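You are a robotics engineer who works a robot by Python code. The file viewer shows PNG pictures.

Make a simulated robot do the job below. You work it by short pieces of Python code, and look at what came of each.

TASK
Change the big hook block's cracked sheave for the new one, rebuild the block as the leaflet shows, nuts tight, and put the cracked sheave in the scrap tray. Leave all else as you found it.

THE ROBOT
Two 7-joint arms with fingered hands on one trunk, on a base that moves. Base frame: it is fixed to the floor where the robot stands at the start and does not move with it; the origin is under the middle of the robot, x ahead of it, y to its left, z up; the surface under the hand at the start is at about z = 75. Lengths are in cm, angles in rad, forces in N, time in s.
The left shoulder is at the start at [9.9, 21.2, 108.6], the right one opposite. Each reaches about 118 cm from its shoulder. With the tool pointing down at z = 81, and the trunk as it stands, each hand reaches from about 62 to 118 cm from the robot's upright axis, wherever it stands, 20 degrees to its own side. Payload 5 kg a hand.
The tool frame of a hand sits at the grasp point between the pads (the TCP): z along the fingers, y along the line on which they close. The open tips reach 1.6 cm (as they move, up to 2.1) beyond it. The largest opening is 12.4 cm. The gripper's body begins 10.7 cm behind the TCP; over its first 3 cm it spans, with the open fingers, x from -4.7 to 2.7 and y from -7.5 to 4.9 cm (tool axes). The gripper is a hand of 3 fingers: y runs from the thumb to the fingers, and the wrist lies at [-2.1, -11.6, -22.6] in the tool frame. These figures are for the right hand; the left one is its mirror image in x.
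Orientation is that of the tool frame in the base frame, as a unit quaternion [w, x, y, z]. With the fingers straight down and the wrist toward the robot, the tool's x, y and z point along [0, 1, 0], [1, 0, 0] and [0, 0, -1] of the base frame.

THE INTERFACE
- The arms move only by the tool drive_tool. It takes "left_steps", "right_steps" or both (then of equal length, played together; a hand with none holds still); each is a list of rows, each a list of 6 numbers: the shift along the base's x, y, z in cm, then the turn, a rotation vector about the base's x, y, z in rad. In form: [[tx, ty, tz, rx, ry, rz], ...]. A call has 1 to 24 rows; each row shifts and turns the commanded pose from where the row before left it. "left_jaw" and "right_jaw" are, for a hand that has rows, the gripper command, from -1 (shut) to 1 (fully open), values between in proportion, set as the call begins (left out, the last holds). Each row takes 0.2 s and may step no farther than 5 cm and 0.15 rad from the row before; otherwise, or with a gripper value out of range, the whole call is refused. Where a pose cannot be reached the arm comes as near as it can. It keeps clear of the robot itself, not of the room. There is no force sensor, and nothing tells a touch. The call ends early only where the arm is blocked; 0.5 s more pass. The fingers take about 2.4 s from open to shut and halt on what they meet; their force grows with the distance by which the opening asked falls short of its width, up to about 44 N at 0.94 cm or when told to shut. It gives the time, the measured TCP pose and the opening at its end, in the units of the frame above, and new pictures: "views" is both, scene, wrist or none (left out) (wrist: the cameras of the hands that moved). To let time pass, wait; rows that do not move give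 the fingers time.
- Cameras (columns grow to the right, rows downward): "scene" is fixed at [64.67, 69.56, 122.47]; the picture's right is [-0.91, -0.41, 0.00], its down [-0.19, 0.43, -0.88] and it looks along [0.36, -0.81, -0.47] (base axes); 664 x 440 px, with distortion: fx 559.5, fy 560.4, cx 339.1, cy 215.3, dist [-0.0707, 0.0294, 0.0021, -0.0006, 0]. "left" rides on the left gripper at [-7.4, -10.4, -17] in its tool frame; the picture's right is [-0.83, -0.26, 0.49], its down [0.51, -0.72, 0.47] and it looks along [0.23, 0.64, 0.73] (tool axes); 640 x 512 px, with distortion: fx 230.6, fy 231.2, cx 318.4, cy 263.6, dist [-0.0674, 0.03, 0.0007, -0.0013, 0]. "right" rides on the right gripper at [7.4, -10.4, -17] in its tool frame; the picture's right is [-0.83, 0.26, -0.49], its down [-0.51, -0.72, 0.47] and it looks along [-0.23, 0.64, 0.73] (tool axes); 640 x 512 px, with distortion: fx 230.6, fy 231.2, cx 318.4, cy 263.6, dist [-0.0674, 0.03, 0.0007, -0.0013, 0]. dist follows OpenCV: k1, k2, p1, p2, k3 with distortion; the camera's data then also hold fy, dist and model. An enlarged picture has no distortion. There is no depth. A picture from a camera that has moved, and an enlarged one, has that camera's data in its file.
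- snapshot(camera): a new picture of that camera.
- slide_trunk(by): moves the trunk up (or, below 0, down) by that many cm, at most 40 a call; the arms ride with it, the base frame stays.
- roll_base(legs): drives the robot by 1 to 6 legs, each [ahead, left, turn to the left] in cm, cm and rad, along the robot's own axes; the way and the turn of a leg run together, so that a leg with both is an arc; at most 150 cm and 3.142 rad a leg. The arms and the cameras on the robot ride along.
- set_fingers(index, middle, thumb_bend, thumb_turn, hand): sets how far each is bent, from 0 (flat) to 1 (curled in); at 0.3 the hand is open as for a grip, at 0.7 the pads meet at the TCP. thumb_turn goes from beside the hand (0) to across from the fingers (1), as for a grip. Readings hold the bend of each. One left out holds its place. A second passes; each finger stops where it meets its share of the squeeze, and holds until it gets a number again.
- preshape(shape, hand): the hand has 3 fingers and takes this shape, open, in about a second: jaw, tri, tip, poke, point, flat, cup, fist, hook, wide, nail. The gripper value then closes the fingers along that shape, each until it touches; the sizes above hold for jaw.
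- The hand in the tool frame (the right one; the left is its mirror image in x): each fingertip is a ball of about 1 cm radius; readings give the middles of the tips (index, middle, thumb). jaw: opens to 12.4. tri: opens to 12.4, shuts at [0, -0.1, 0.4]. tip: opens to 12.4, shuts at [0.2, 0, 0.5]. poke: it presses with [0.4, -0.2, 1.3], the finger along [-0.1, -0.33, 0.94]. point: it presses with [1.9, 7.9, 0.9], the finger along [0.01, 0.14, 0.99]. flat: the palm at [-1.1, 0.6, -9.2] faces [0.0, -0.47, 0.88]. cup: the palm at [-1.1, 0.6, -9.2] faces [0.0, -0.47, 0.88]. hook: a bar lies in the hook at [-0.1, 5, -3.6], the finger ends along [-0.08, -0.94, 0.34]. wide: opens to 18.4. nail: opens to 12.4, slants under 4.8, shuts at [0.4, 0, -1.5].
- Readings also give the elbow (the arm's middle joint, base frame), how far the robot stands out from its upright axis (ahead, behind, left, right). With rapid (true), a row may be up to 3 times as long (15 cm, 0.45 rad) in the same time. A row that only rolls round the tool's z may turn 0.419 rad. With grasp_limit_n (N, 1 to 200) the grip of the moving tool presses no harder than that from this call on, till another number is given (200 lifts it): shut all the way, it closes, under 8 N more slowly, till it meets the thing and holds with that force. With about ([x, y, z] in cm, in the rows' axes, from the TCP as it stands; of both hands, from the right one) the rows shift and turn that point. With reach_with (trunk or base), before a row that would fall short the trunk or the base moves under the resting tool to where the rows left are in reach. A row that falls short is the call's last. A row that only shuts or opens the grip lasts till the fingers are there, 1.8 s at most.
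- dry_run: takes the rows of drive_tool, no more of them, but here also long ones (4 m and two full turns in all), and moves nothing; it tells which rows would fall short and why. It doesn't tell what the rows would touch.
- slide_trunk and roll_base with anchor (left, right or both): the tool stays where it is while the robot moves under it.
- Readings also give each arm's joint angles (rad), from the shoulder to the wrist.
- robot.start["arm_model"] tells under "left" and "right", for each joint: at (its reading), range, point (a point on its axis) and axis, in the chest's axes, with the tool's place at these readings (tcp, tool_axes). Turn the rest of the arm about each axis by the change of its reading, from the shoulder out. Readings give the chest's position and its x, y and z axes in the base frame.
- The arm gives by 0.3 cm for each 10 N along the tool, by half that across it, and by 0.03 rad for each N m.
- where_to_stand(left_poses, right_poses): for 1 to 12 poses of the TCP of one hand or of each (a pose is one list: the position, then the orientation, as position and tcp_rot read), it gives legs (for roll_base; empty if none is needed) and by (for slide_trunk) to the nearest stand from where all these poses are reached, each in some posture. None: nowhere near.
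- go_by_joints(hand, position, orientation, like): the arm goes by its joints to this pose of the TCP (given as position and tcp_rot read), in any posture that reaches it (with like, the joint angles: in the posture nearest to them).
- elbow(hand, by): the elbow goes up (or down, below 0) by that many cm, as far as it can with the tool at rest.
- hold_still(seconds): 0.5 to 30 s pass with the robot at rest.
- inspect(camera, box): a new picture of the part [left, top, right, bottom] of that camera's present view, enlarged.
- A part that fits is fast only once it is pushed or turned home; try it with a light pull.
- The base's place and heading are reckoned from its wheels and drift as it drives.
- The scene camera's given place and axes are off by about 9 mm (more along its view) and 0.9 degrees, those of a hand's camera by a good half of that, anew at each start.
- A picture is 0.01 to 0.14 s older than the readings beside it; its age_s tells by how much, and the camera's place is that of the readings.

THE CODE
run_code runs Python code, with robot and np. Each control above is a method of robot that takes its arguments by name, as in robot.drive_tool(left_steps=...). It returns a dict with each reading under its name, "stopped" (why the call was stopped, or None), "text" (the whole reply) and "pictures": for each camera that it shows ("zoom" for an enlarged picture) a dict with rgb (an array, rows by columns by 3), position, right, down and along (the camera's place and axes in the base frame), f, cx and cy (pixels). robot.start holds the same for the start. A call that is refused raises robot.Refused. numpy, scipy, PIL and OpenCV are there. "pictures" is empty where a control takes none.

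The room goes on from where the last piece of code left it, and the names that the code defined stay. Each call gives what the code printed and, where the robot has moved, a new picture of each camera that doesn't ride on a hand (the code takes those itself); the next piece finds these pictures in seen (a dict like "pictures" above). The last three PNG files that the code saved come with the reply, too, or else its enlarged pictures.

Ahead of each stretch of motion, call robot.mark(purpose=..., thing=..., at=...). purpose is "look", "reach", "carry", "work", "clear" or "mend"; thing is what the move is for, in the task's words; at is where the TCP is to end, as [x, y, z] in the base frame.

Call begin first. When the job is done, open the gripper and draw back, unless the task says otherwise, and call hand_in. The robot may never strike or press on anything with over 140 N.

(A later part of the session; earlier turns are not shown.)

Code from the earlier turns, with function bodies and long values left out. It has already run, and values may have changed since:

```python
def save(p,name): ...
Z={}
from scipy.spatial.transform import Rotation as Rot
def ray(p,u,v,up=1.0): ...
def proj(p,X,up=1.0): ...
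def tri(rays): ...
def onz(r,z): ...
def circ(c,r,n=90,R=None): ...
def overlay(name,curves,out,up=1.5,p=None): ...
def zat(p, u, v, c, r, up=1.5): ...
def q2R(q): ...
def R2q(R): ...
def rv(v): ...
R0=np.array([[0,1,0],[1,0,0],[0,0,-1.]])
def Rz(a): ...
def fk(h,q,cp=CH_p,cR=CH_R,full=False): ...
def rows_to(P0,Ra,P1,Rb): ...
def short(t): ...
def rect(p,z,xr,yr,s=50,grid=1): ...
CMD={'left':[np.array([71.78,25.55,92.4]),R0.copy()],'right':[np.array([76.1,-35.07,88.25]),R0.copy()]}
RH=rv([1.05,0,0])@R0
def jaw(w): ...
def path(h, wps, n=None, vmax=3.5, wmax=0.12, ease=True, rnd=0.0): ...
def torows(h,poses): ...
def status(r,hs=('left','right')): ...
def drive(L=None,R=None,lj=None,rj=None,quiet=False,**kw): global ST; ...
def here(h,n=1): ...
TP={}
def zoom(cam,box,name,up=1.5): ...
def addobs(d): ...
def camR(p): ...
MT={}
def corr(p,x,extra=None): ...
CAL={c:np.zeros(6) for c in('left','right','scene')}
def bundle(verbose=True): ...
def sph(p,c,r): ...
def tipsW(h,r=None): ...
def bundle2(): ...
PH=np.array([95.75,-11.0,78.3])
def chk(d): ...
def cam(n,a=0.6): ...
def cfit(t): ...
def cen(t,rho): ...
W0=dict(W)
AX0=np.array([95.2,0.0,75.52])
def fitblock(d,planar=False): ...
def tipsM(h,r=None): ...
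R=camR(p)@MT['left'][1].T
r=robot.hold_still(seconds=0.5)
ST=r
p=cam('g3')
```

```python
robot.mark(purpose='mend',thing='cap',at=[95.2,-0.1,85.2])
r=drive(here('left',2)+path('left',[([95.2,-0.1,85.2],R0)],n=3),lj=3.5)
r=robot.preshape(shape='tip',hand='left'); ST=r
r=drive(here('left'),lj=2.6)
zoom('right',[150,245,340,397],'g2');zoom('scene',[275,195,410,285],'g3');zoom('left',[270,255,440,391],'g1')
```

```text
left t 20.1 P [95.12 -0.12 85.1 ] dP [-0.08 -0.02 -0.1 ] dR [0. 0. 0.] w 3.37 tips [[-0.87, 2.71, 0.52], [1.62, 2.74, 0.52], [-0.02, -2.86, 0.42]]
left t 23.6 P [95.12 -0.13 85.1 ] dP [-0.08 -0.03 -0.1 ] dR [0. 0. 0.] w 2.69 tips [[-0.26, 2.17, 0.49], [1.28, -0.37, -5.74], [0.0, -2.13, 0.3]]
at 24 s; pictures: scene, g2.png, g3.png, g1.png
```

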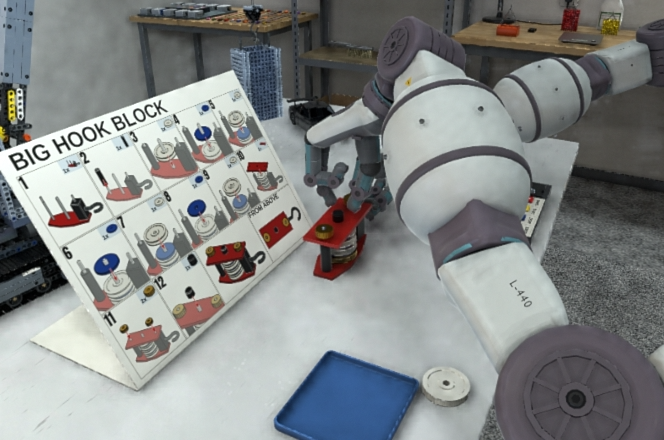

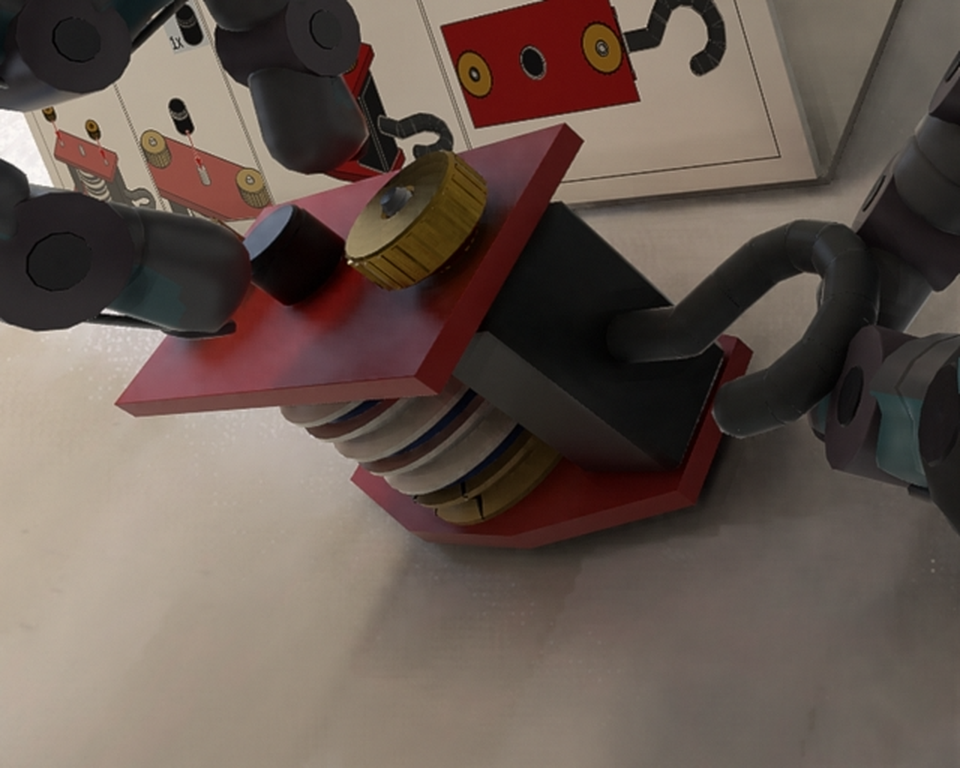

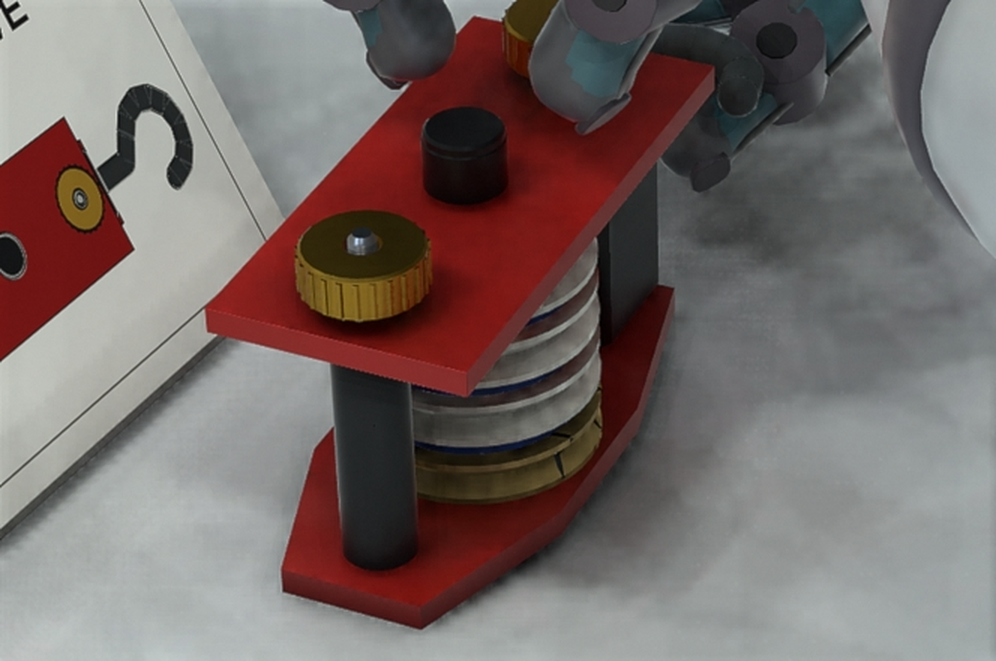

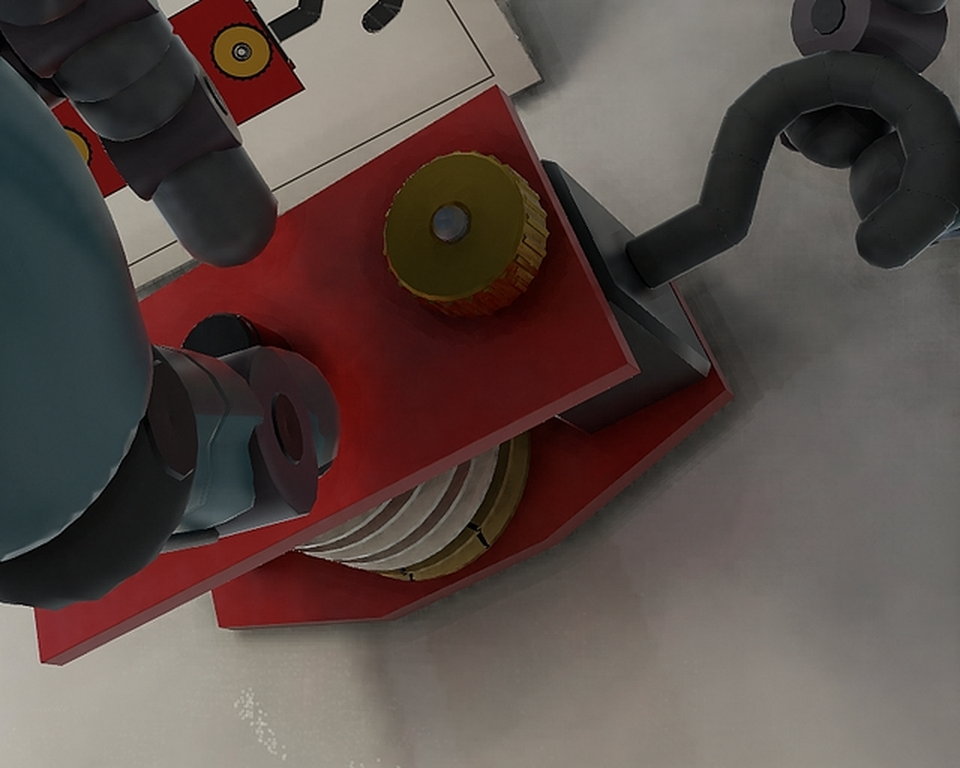

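```python
status(ST,['right'])
x=fitblock({'studA':{'g3':(361,235)},'tAn':{'g3':(467,375),'g2':(116,404),'g1':(41,661)},'tAf':{'g3':(206,311)},'tBn':{'g3':(713,66),'g2':(417,377),'g1':(625,363)},'bAn_t':{'g3':(421,606),'g2':(351,478),'g1':(219,626)},'bAf_t':{'g3':(283,571)},'bBn_t':{'g3':(674,288)},'tBf':{'g2':(566,123),'g1':(497,84)}})
robot.mark(purpose='mend',thing='let the block down flat',at=list(PH))
for w in (1.5,3.0,4.2):
    r=drive(None,here('right',2),rj=w)
r=drive(None,here('right',2),rj=6.0)
zoom('right',[150,245,340,397],'g2');zoom('scene',[275,195,410,285],'g3');zoom('left',[290,215,500,383],'g1')
```

```text
right t 23.6 P [ 95.79 -11.    78.26] dP [ 0.04  0.   -0.04] dR [ 1. -1. -2.] w 0.77 tips [[0.34, 0.56, 0.37], [-1.17, -0.32, -7.1], [0.0, -1.12, 0.22]]
block shift [ 0.14  0.54  0.54 -0.09  0.   -0.07] rms 0.02577884344186318
right t 24.9 P [ 95.79 -10.99  78.26] dP [ 0.04  0.01 -0.04] dR [ 0. -4. -2.] w 1.48 tips [[0.3, 1.76, 0.57], [-1.24, -0.36, -5.72], [0.05, -1.99, 0.42]]
right t 26.2 P [ 95.79 -10.99  78.27] dP [ 0.04  0.01 -0.03] dR [ 0. -4. -2.] w 3.12 tips [[0.14, 2.5, 0.56], [-1.24, -0.36, -5.72], [0.08, -2.73, 0.43]]
right t 27.7 P [ 95.78 -11.02  78.27] dP [ 0.03 -0.02 -0.03] dR [ 0. -4. -2.] w 4.09 tips [[0.08, 3.07, 0.6], [-1.24, -0.36, -5.72], [-0.08, -3.26, 0.37]]
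right t 29.0 P [ 95.79 -10.98  78.26] dP [ 0.04  0.02 -0.04] dR [ 0. -4. -2.] w 6.12 tips [[0.0, 3.97, 0.51], [-1.24, -0.36, -5.72], [0.03, -4.37, 0.33]]
at 29 s; pictures: scene, g2.png, g3.png, g1.png
```

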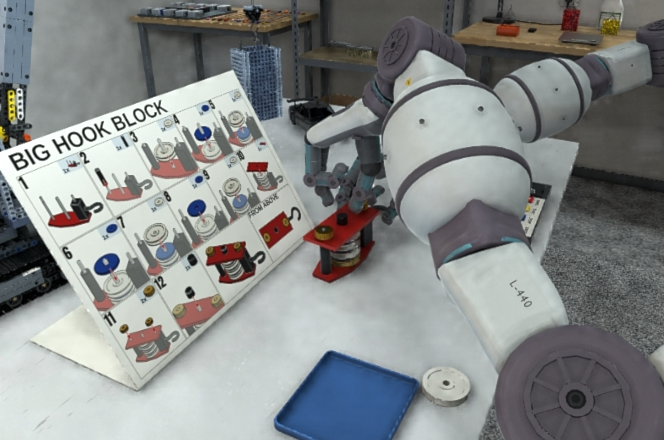

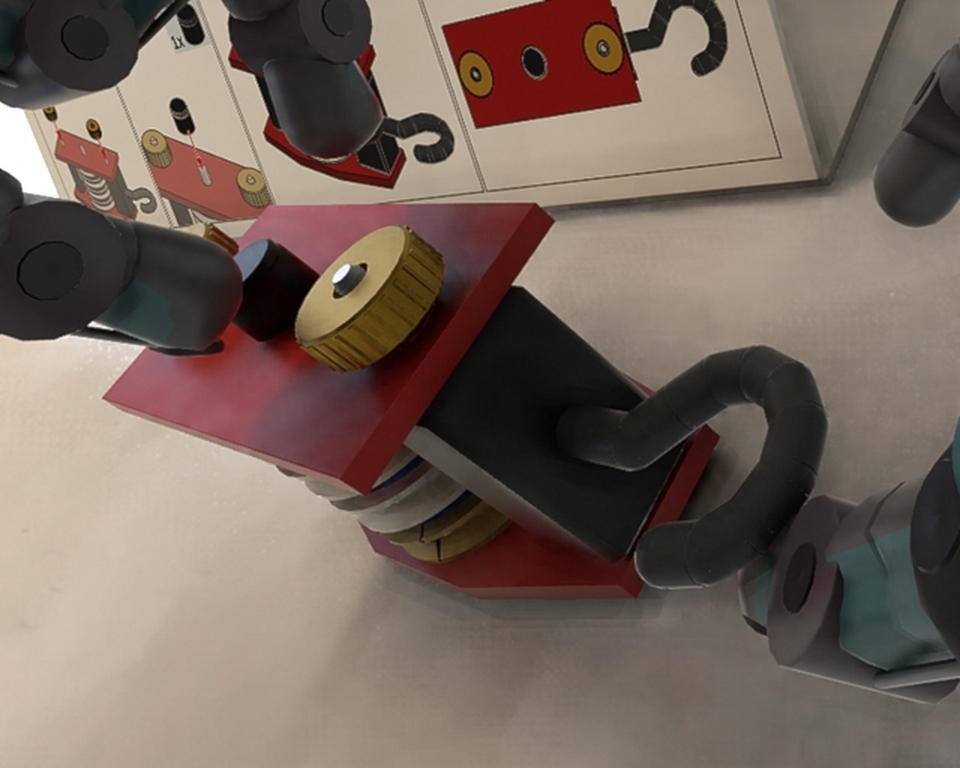

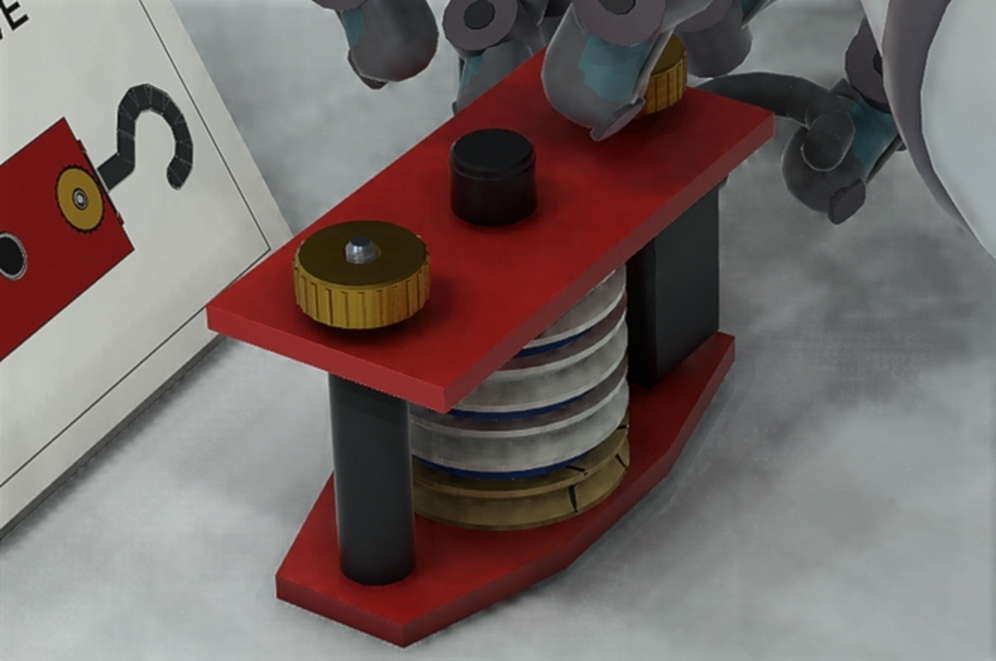

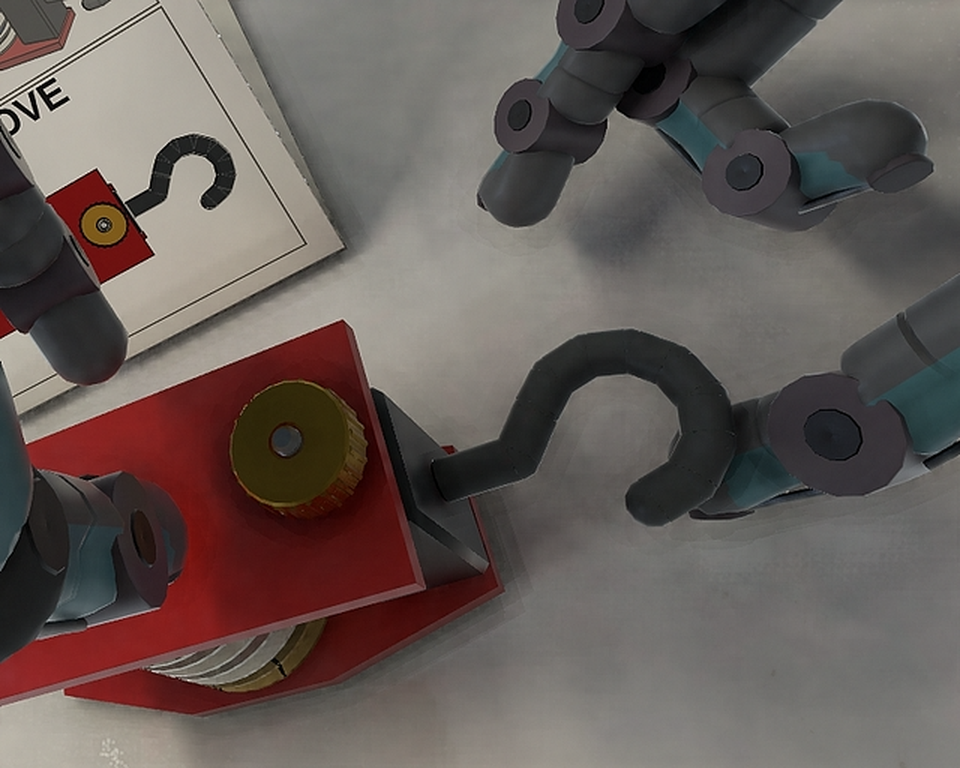

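```python
x=fitblock({'studA':{'g3':(360,241)},'tAn':{'g3':(443,391),'g2':(102,397)},'tAf':{'g3':(207,308)},'tBn':{'g3':(774,110),'g2':(341,477),'g1':(412,583)},'bAn_t':{'g3':(403,625),'g1':(65,692)},'bAf_t':{'g3':(277,577)},'bBn_t':{'g3':(735,337)},'tBf':{'g2':(534,202),'g1':(342,320)},'studB':{'g1':(284,440),'g2':(341,274)}})
T=lambda X,x=x: AX0+x[:3]+rv(x[3:])@(np.array(X)-AX0)
for nm,X in [('hookc',[95.75,-10.55,78.15]),('hooktip',[94.05,-10.6,78.15]),('hookend',[95.75,-12.2,78.15]),('Aedge',[95,6,74.92])]: print(nm,T(X))
print(tipsM('right'))
# box corners from the first close views (block not yet moved) are measured once it lies flat
```

```text
block shift [-0.74  1.1   0.38 -0.06  0.01 -0.22] rms 0.030406384635247606
hookc [92.71 -9.13 79.17]
hooktip [91.04 -8.8  79.18]
hookend [ 92.34 -10.74  79.27]
Aedge [95.58  6.95 74.93]
[[ 99.76 -10.55  78.02]
 [ 95.41 -16.56  80.03]
 [ 91.42 -10.67  78.11]]
at 29 s; pictures: none, as the robot has not moved
```

```python
P=CMD['right'][0].copy()
robot.mark(purpose='mend',thing='let the block down flat',at=list(P+[3.2,-3,-1.6]))
r=drive(None,path('right',[(P+[3.2,0,-0.7],RH),(P+[3.2,-0.2,-1.5],RH),(P+[3.2,-3.0,-1.6],RH)],n=10,rnd=0.15))
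zoom('right',[130,235,320,387],'g2');zoom('scene',[275,195,410,285],'g3');zoom('left',[290,215,500,383],'g1')
```

```text
right t 31.5 P [ 99.02 -13.88  76.59] dP [ 0.07  0.12 -0.11] dR [ 0. -1. -1.] w 5.83 tips [[0.0, 3.97, 0.51], [-1.24, -0.36, -5.72], [0.0, -3.97, 0.46]]
at 31 s; pictures: scene, g2.png, g3.png, g1.png
```

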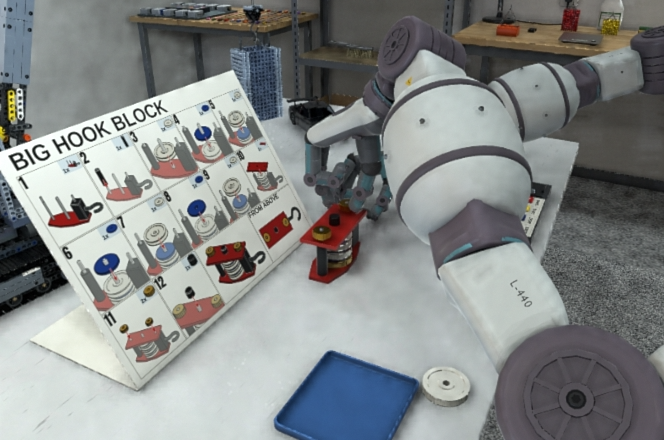

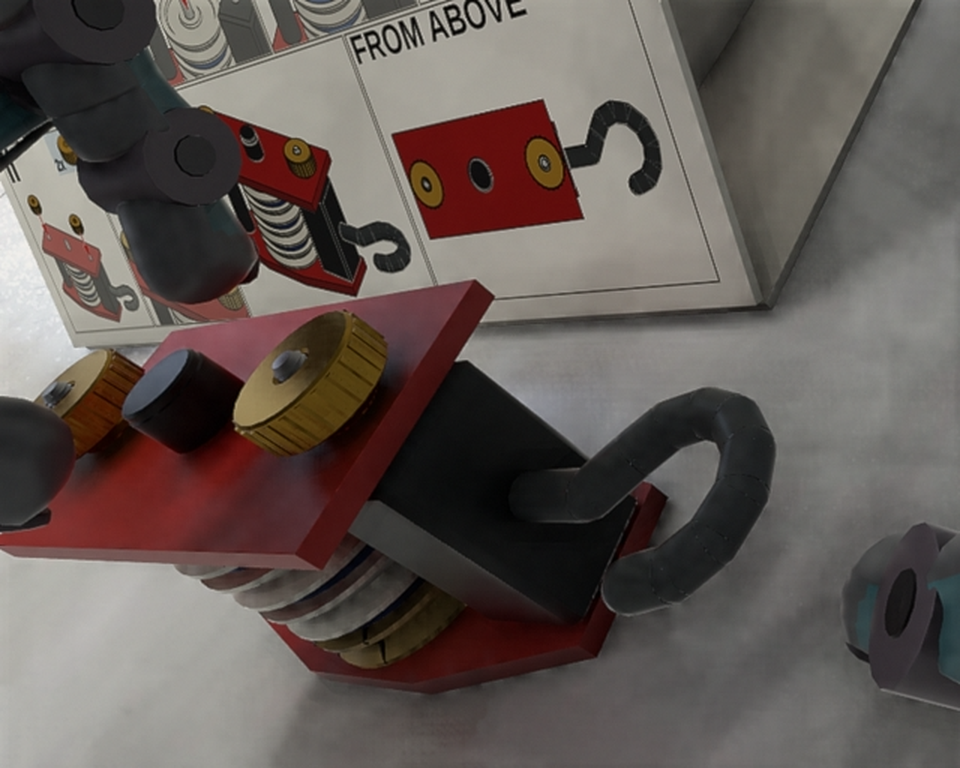

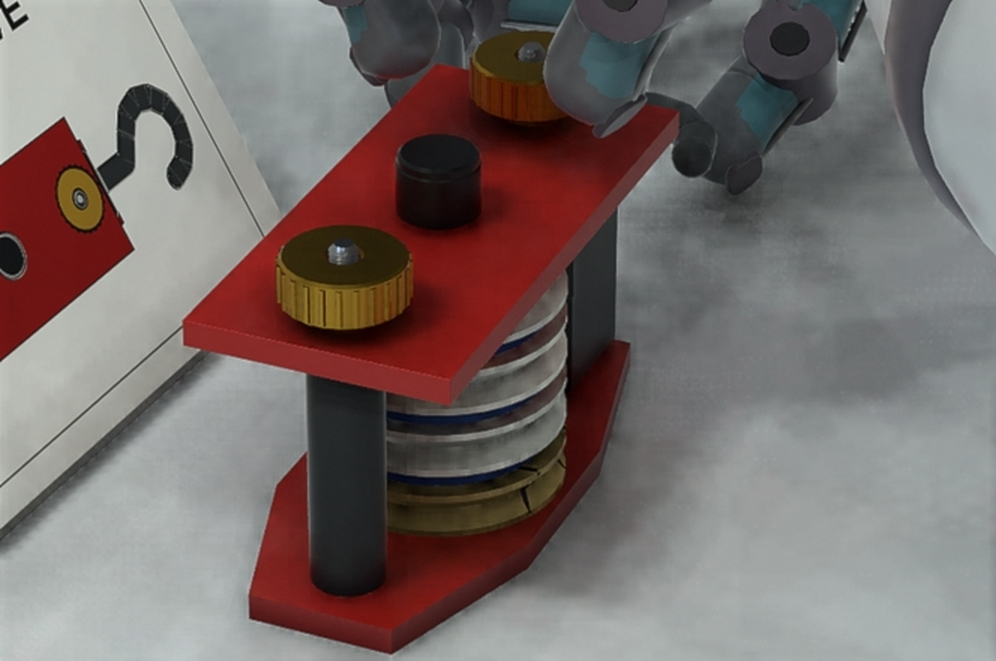

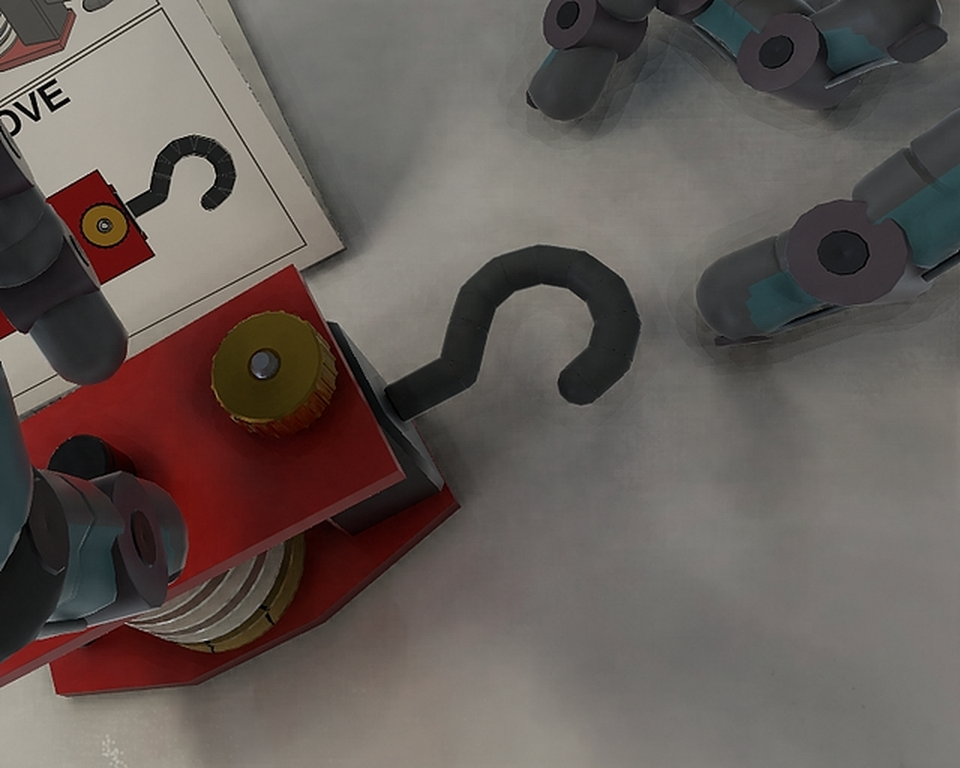

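```python
d={'studA':{'g3':(342,246),'g2':(55,391)},'tAn':{'g3':(449,382)},'tAf':{'g3':(184,320)},'tBn':{'g3':(679,110),'g2':(296,555),'g1':(397,469)},'bAn_t':{'g3':(391,631),'g1':(57,693)},'bAf_t':{'g3':(249,597)},'bBn_t':{'g3':(630,343)},'tBf':{'g2':(474,280),'g1':(292,264)},'studB':{'g1':(261,362),'g2':(283,360),'g3':(531,48)},'cap':{'g3':(438,155),'g2':(157,386)}}
x=fitblock(d); xb=fitblock(d,True)
def BW(k,xb_=None):
    b=xb if xb_ is None else xb_; X=W0[k] if isinstance(k,str) else np.array(k,float)
    return AX0+[b[0],b[1],0]+Rz(b[2])@(X-AX0)
for k in ('studA','studB','cap'):
    print(k,BW(k),[ (n,onz(ray(cam(n),*uv,1.5),W0[k][2])-BW(k)) for n,uv in d[k].items()])
print('LF',[onz(ray(cam(n),*uv,1.5),W0['LF'][2])-W0['LF'] for n,uv in (('g1',(306,245)),('g2',(719,281)),('g3',(270,248)))])
print('box bottom',[onz(ray(cam(n),*uv,1.5),75.52) for n,uv in (('g2',(586,616)),('g2',(636,502)),('g2',(570,622)),('g1',(441,488)),('g1',(350,532)),('g3',(616,345)))])
print('box top',[onz(ray(cam(n),*uv,1.5),81.06) for n,uv in (('g2',(370,502)),('g2',(457,361)),('g2',(349,529)))])
```

```text
block shift [ 0.55  1.61  0.04 -0.    0.   -0.03] rms 0.026146858329230704
block shift [ 0.57  1.58 -0.03] rms 0.028212289544098934
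studA [95.72  6.19 83.29] [('g3', array([ 0.06, -0.05,  0.  ])), ('g2', array([-0.18, -0.47,  0.  ]))]
studB [95.85 -3.43 83.3 ] [('g1', array([-0.1 ,  0.07,  0.  ])), ('g2', array([-0.12, -0.13,  0.  ])), ('g3', array([ 0.05, -0.03,  0.  ]))]
cap [95.77  1.59 83.11] [('g3', array([ 0.03, -0.04,  0.  ])), ('g2', array([-0.21, -0.28,  0.  ]))]
LF [array([-0.18,  0.15,  0.  ]), array([-0.16,  0.04,  0.  ]), array([ 0.02, -0.1 ,  0.  ])]
box bottom [array([94.56, -4.99, 75.52]), array([97.12, -4.86, 75.52]), array([94.41, -4.6 , 75.52]), array([94.43, -4.79, 75.52]), array([94.44, -2.09, 75.52]), array([94.35, -4.79, 75.52])]
box top [array([94.15, -4.97, 81.06]), array([97.13, -4.86, 81.06]), array([93.63, -4.86, 81.06])]
at 31 s; pictures: none, as the robot has not moved
```

```python
RH=rv([1.13,0,0])@Rz(0)@R0; RH=Rz(0.014)@RH
PH=np.array([95.86,-3.86,78.5])
robot.mark(purpose='reach',thing='body of the big hook block',at=list(PH))
r=drive(path('left',[([95.77,1.68,85.2],R0)],n=4),path('right',[([96.0,-14,80.5],RH)],n=4))
r=robot.preshape(shape='jaw',hand='right'); ST=r
r=drive(None,here('right',2)+path('right',[([95.92,-8.5,79.9],RH),(PH,RH)],n=7,rnd=0.3),rj=6.5)
zoom('right',[150,225,360,393],'g2');zoom('scene',[275,185,410,275],'g3');zoom('left',[290,215,500,383],'g1')
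```

```text
left t 32.7 P [95.63  1.78 85.25] dP [-0.14  0.1   0.05] dR [0. 0. 0.] w 2.78 tips [[-0.19, 2.34, 0.45], [1.28, -0.37, -5.74], [0.08, -2.3, 0.29]]
right t 32.7 P [ 96.   -13.89  80.54] dP [0.   0.11 0.04] dR [-7.  1. -2.] w 5.84 tips [[0.0, 3.97, 0.51], [-1.24, -0.36, -5.72], [0.0, -3.97, 0.46]]
right t 37.2 P [95.88 -3.75 78.77] dP [0.02 0.11 0.27] dR [-4.  2.  1.] w 6.52 tips [[0.8, 4.17, 0.47], [-1.54, 4.18, 0.55], [0.0, -4.44, 0.26]]
at 37 s; pictures: scene, g2.png, g3.png, g1.png
```

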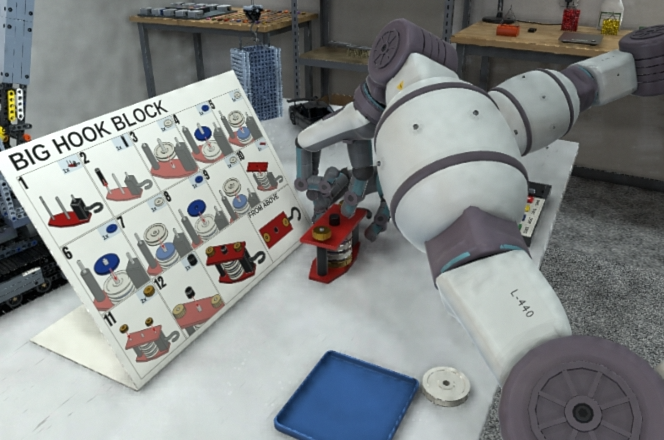

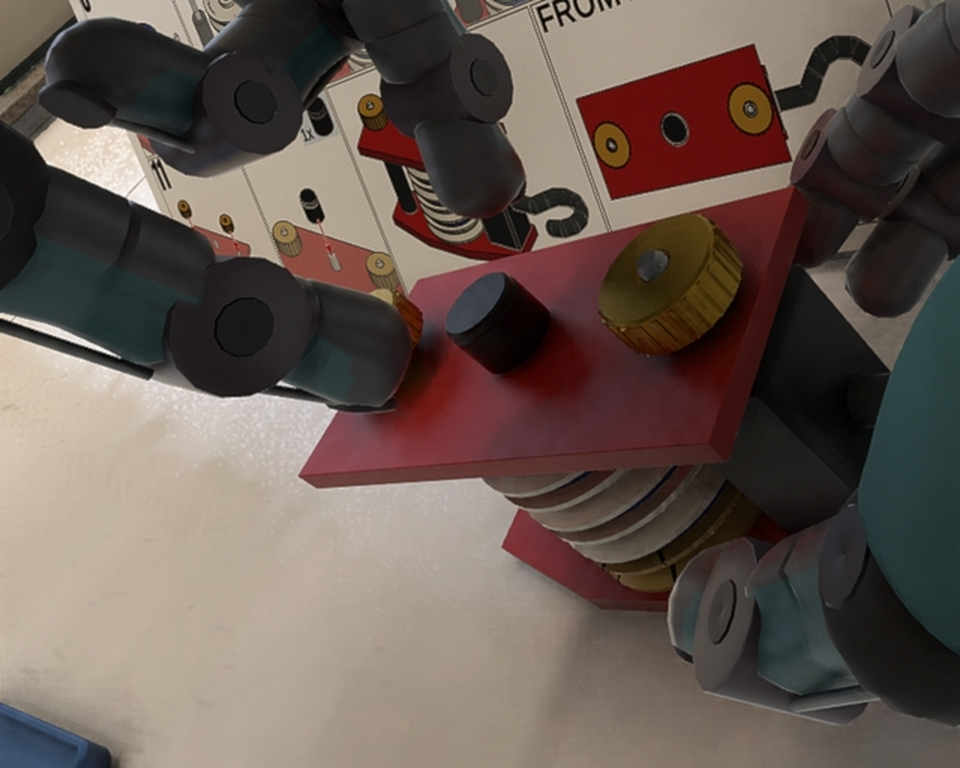

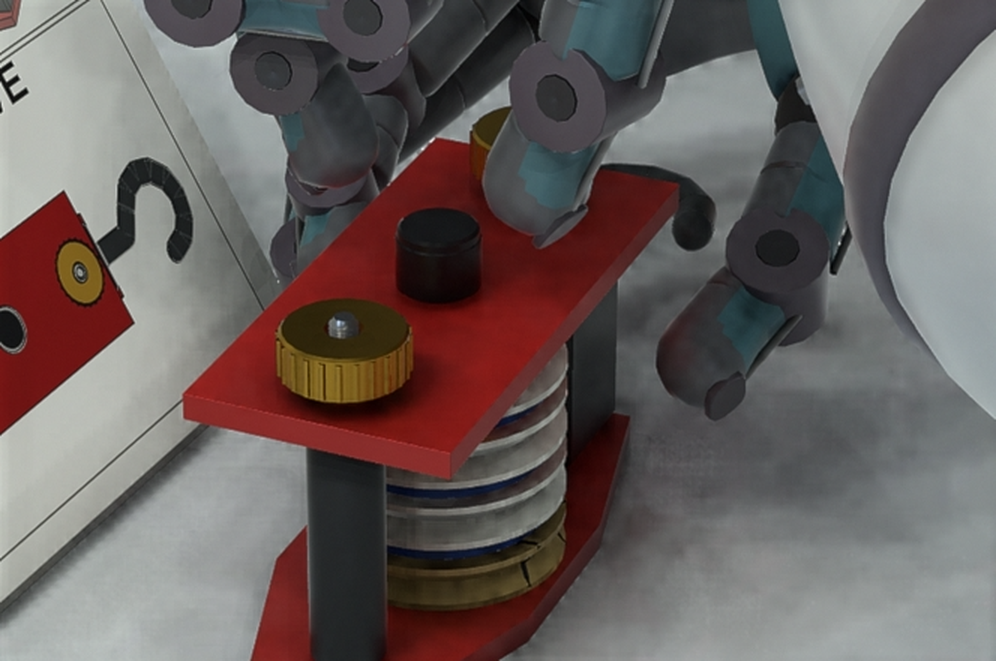

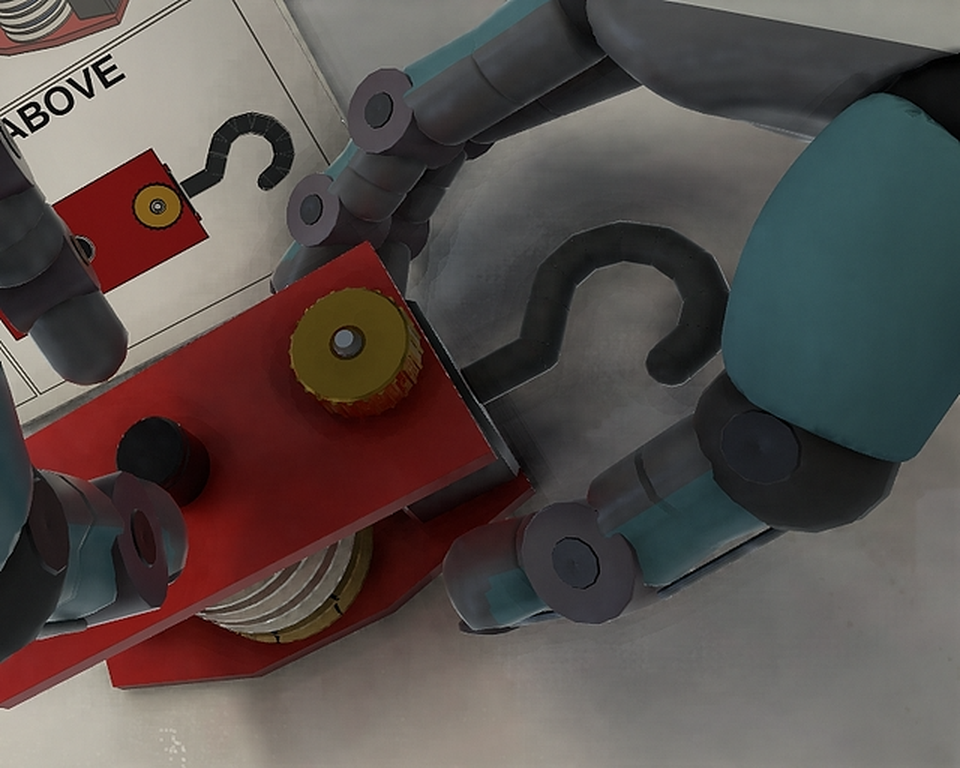

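```python
print(ST['right_elbow'],ST['right_joint angles'],ST['left_elbow'],ST['chest position'])
P,R,pts,ax=fk('right',ST['right_joint angles'],np.array(ST['chest position']),np.array(ST['chest axes']).T,True); print(P,pts)
r=robot.snapshot(camera='left'); save(r['pictures']['left'],'l1.png')
zoom('scene',[400,40,664,260],'g4')
print('LF g2',[onz(ray(cam('g2',a),749,109,1.5),W0['LN'][2])-W0['LN'] for a in (0,1)])
```

```text
[52.94, -52.87, 100.33] [-1.157, 2.347, 1.414, 1.557, 2.539, -0.093, 0.14] [59.17, 35.87, 89.5] [16.22, 0.02, 109.98]
[96.01 -3.86 78.77] [[ 17.84 -12.78 108.8 ]
 [ 17.84 -21.15 108.8 ]
 [ 27.66 -31.4  106.65]
 [ 52.93 -52.81 100.53]
 [ 64.74 -45.77  95.7 ]
 [ 84.69 -25.28  86.52]
 [ 87.96 -21.28  84.63]]
LF g2 [array([-0.55, -0.61,  0.  ]), array([-0.14, -0.17,  0.  ])]
at 37 s; pictures: l1.png, g4.png
```

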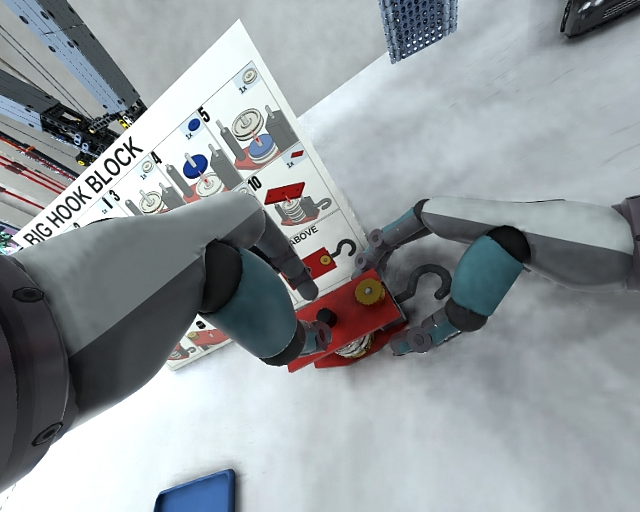

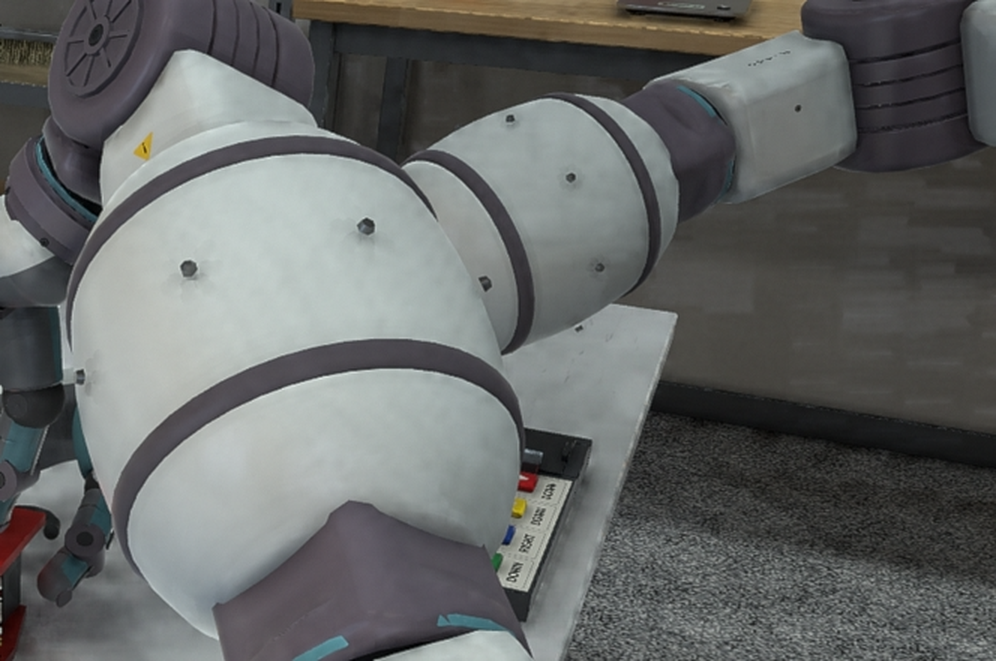

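```python
robot.mark(purpose='work',thing='hold the big hook block',at=list(PH-[0,0,0.2]))
r=drive(None,path('right',[(PH-[0,0.05,0.2],RH)],n=1)+[(PH-[0,0.05,0.2],RH)]*3,rj=2.7,grasp_limit_n=35)
robot.mark(purpose='reach',thing='cap',at=[95.77,1.68,83.45])
r=drive(path('left',[([95.77,1.68,83.45],R0)],n=4))
zoom('right',[190,255,330,367],'g2');zoom('scene',[295,200,385,260],'g3');zoom('left',[270,265,420,385],'g1')
status(r,['right'])
```

```text
right t 38.5 P [95.96 -3.66 78.32] dP [0.1  0.25 0.02] dR [-5.  5. -1.] w 2.82 tips [[0.76, 2.05, 0.5], [-1.55, 2.23, 0.36], [-0.03, -2.47, 0.38]]
left t 39.8 P [95.63  1.77 83.44] dP [-0.14  0.09 -0.01] dR [0. 0. 0.] w 2.78 tips [[-0.19, 2.34, 0.45], [1.28, -0.37, -5.74], [0.08, -2.3, 0.29]]
right t 39.8 P [96.11 -3.93 78.38] dP [ 0.25 -0.02  0.08] dR [-5.  5. -1.] w 2.57 tips [[0.73, 2.16, 0.52], [-1.44, 2.33, 0.43], [-0.03, -2.6, 0.45]]
at 40 s; pictures: scene, g2.png, g3.png, g1.png
```

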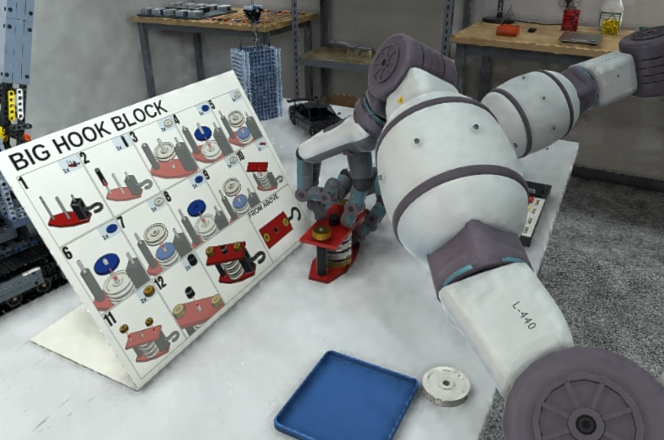

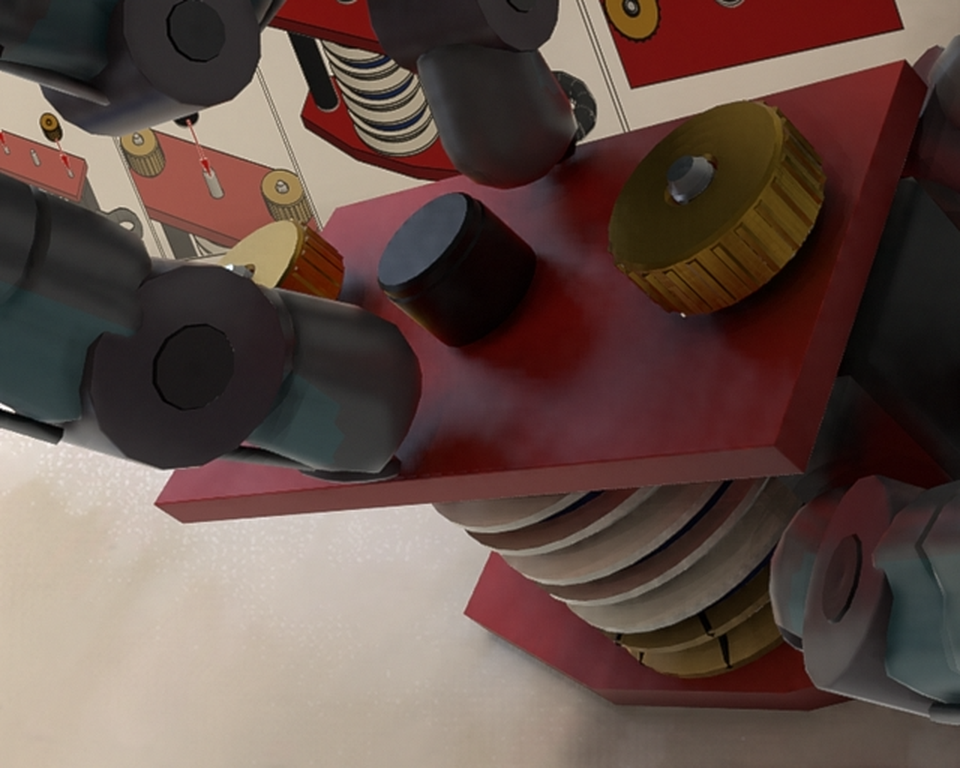

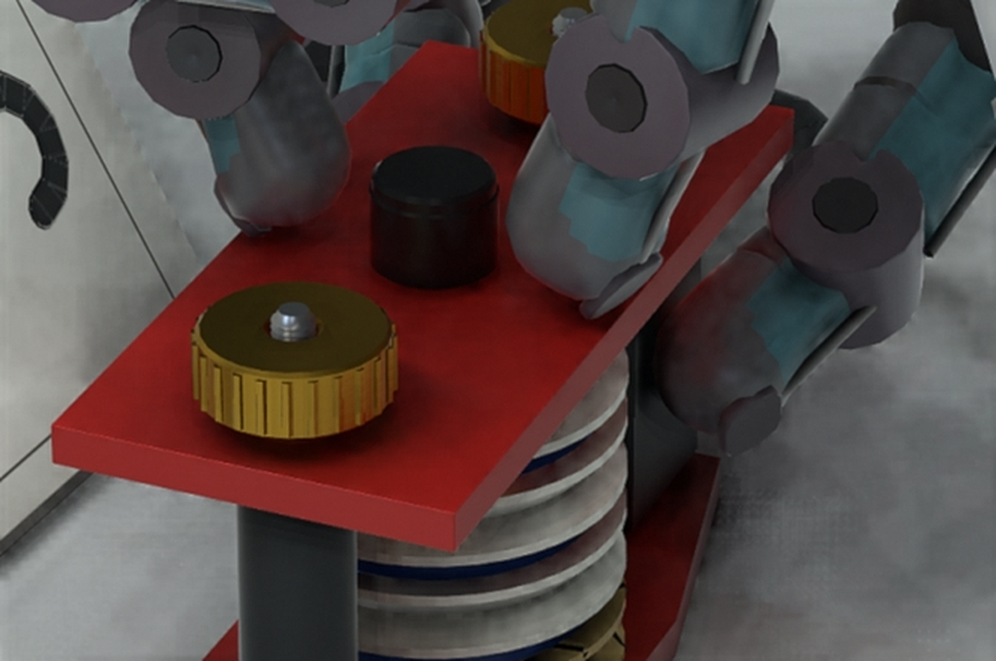

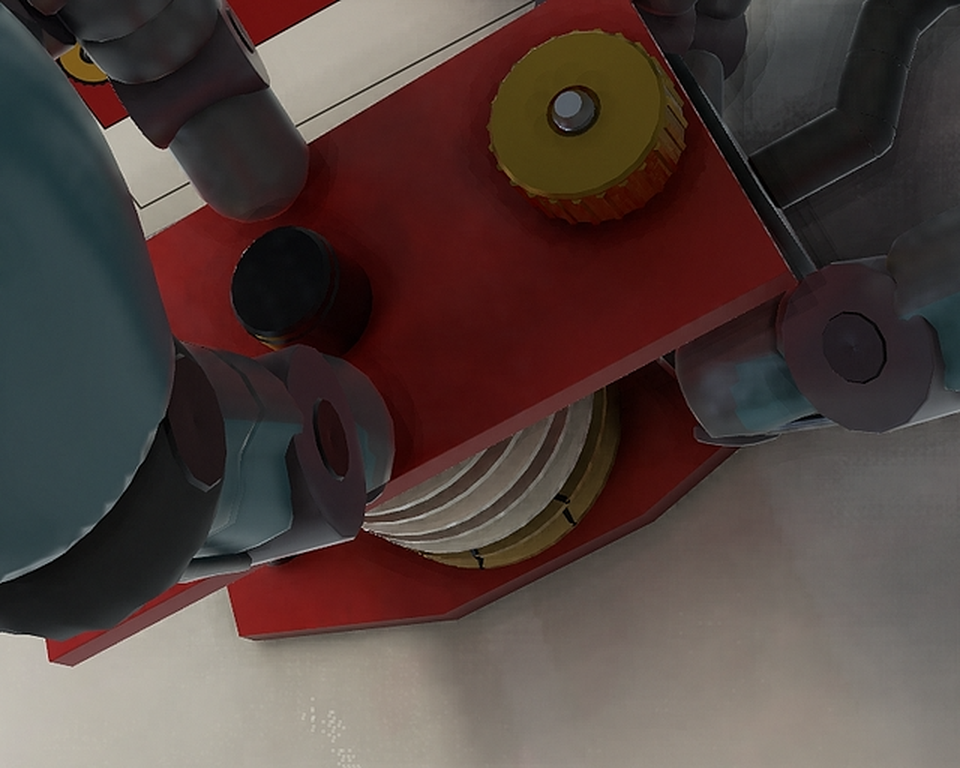

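```python
def cam(n,a=1.0):
    p=Z[n]; c=p['cam']
    if c!='scene' and n in TP and a!=1:
        Pc,Rc,Pm,Rm=TP[n]; p=dict(p); p['position']=np.array(p['position'])+(1-a)*(Pc-Pm)
    return corr(p,CAL[c])
def T3(d,show=True):
    X,e=tri([ray(cam(n),*uv,1.5) for n,uv in d.items()])
    if show: print(X,np.round(e,2))
    return X
print('cap top');c=T3({'g3':(434,176),'g2':(424,241),'g1':(283,281)})
print('thumb nail');T3({'g3':(586,315),'g2':(399,468)})
print('index nail');T3({'g3':(252,236),'g2':(570,160)})
print('tAn');T3({'g3':(455,514),'g2':(155,504),'g1':(49,660)})
print(tipsM('left'))
for n in ('g2','g3','g1'):
    p=cam(n); overlay(n,[sph(p,t,1.0) for t in tipsM('left')[[0,2]]],'o_'+n+'.png',p=p)
```

```text
cap top
[95.85  1.44 83.01] [0.06 0.04 0.08]
thumb nail
[93.37  1.75 81.51] [0.11 0.11]
index nail
[98.65  1.5  81.5 ] [0.05 0.05]
tAn
[92.85  7.42 81.59] [0.05 0.1  0.1 ]
[[97.97  1.58 82.99]
 [95.26  3.05 89.18]
 [93.33  1.85 83.15]]
at 40 s; pictures: o_g2.png, o_g3.png, o_g1.png
```

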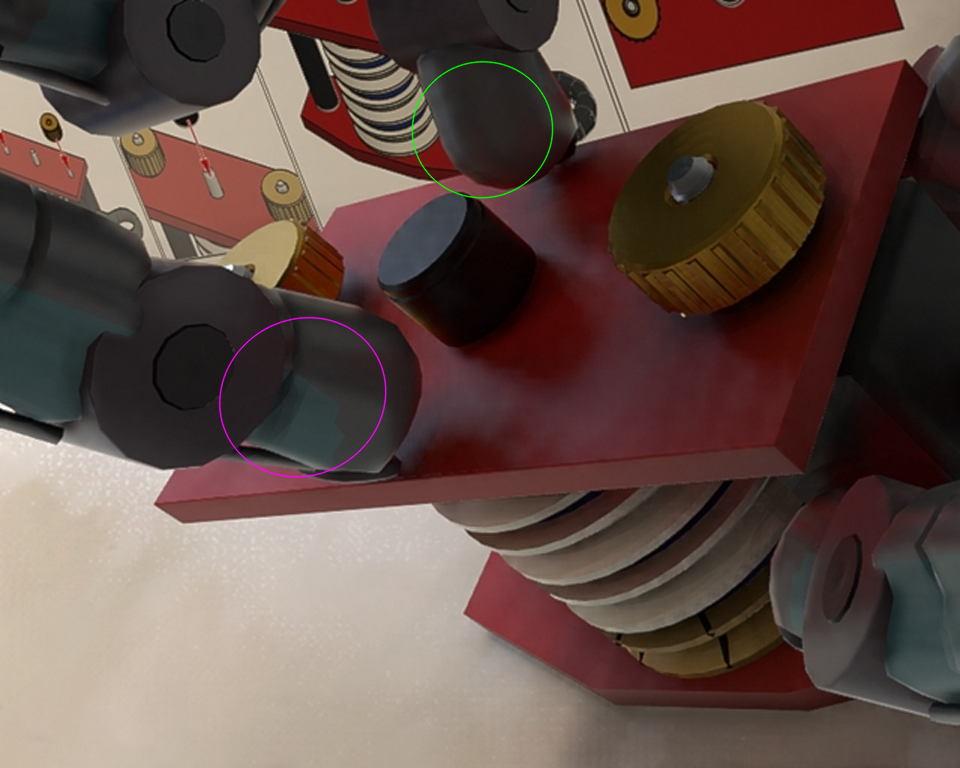

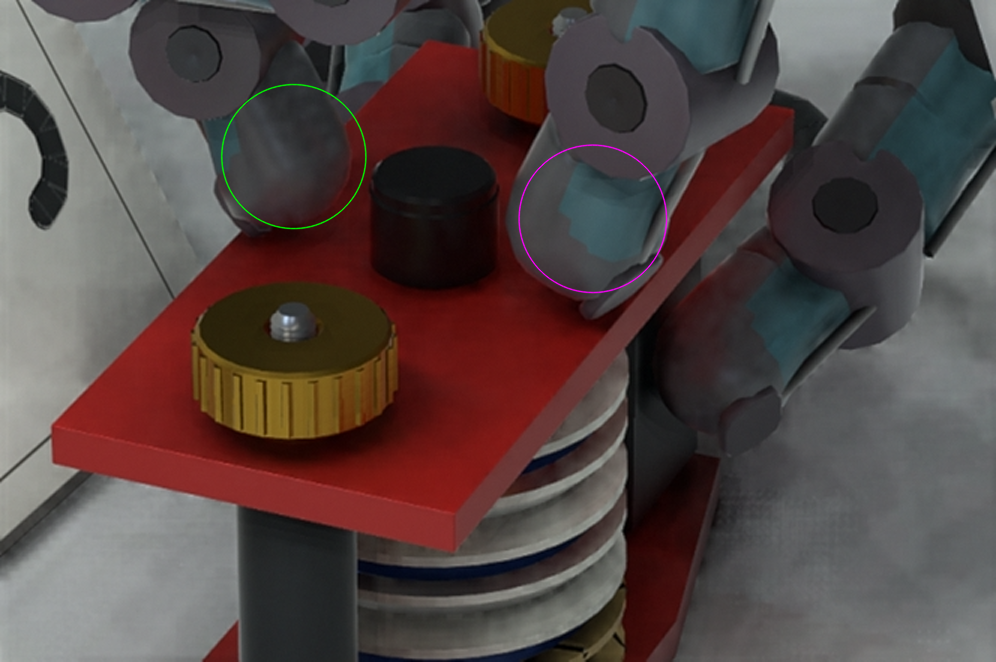

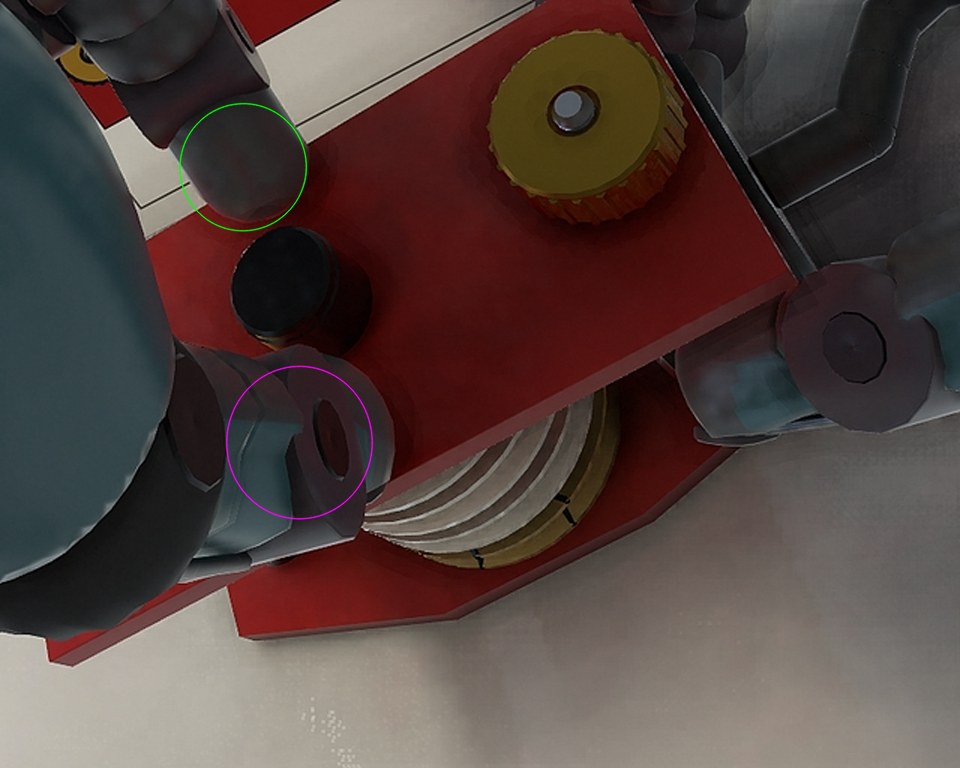

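```python
robot.mark(purpose='work',thing='pull the cap off the axle',at=[95.8,1.57,84.0])
P=np.array([95.8,1.57,83.45])
r=drive([(P,R0)]*4,here('right',4),lj=1.1,rj=2.15,grasp_limit_n=35)
zoom('right',[190,255,330,367],'g1')
r=drive(path('left',[(P+[0,0,0.5],R0)],n=3)); status(r,['right'])
zoom('right',[190,255,330,367],'g2');zoom('scene',[295,200,385,285],'g3')
```

```text
left t 41.9 P [95.75  1.47 83.51] dP [-0.05 -0.1   0.06] dR [ 0.  0. -3.] w 1.39 tips [[-0.28, 1.45, 0.47], [1.25, -0.37, -7.13], [-0.01, -1.53, 0.33]]
right t 41.9 P [95.89 -3.75 78.38] dP [0.03 0.16 0.08] dR [-5.  1. -2.] w 2.5 tips [[0.77, 2.07, 0.51], [-1.61, 2.02, 0.46], [0.06, -2.41, 0.38]]
left t 43.0 P [95.8   1.68 83.8 ] dP [ 0.    0.11 -0.15] dR [1. 1. 0.] w 1.19 tips [[-0.28, 1.45, 0.47], [1.33, -0.23, -7.06], [-0.08, -1.5, 0.34]]
right t 43.0 P [95.91 -3.76 78.39] dP [0.05 0.15 0.09] dR [-5.  1.  0.] w 2.5 tips [[0.77, 2.07, 0.51], [-1.47, 2.12, 0.44], [0.06, -2.41, 0.38]]
at 43 s; pictures: scene, g1.png, g2.png, g3.png
```

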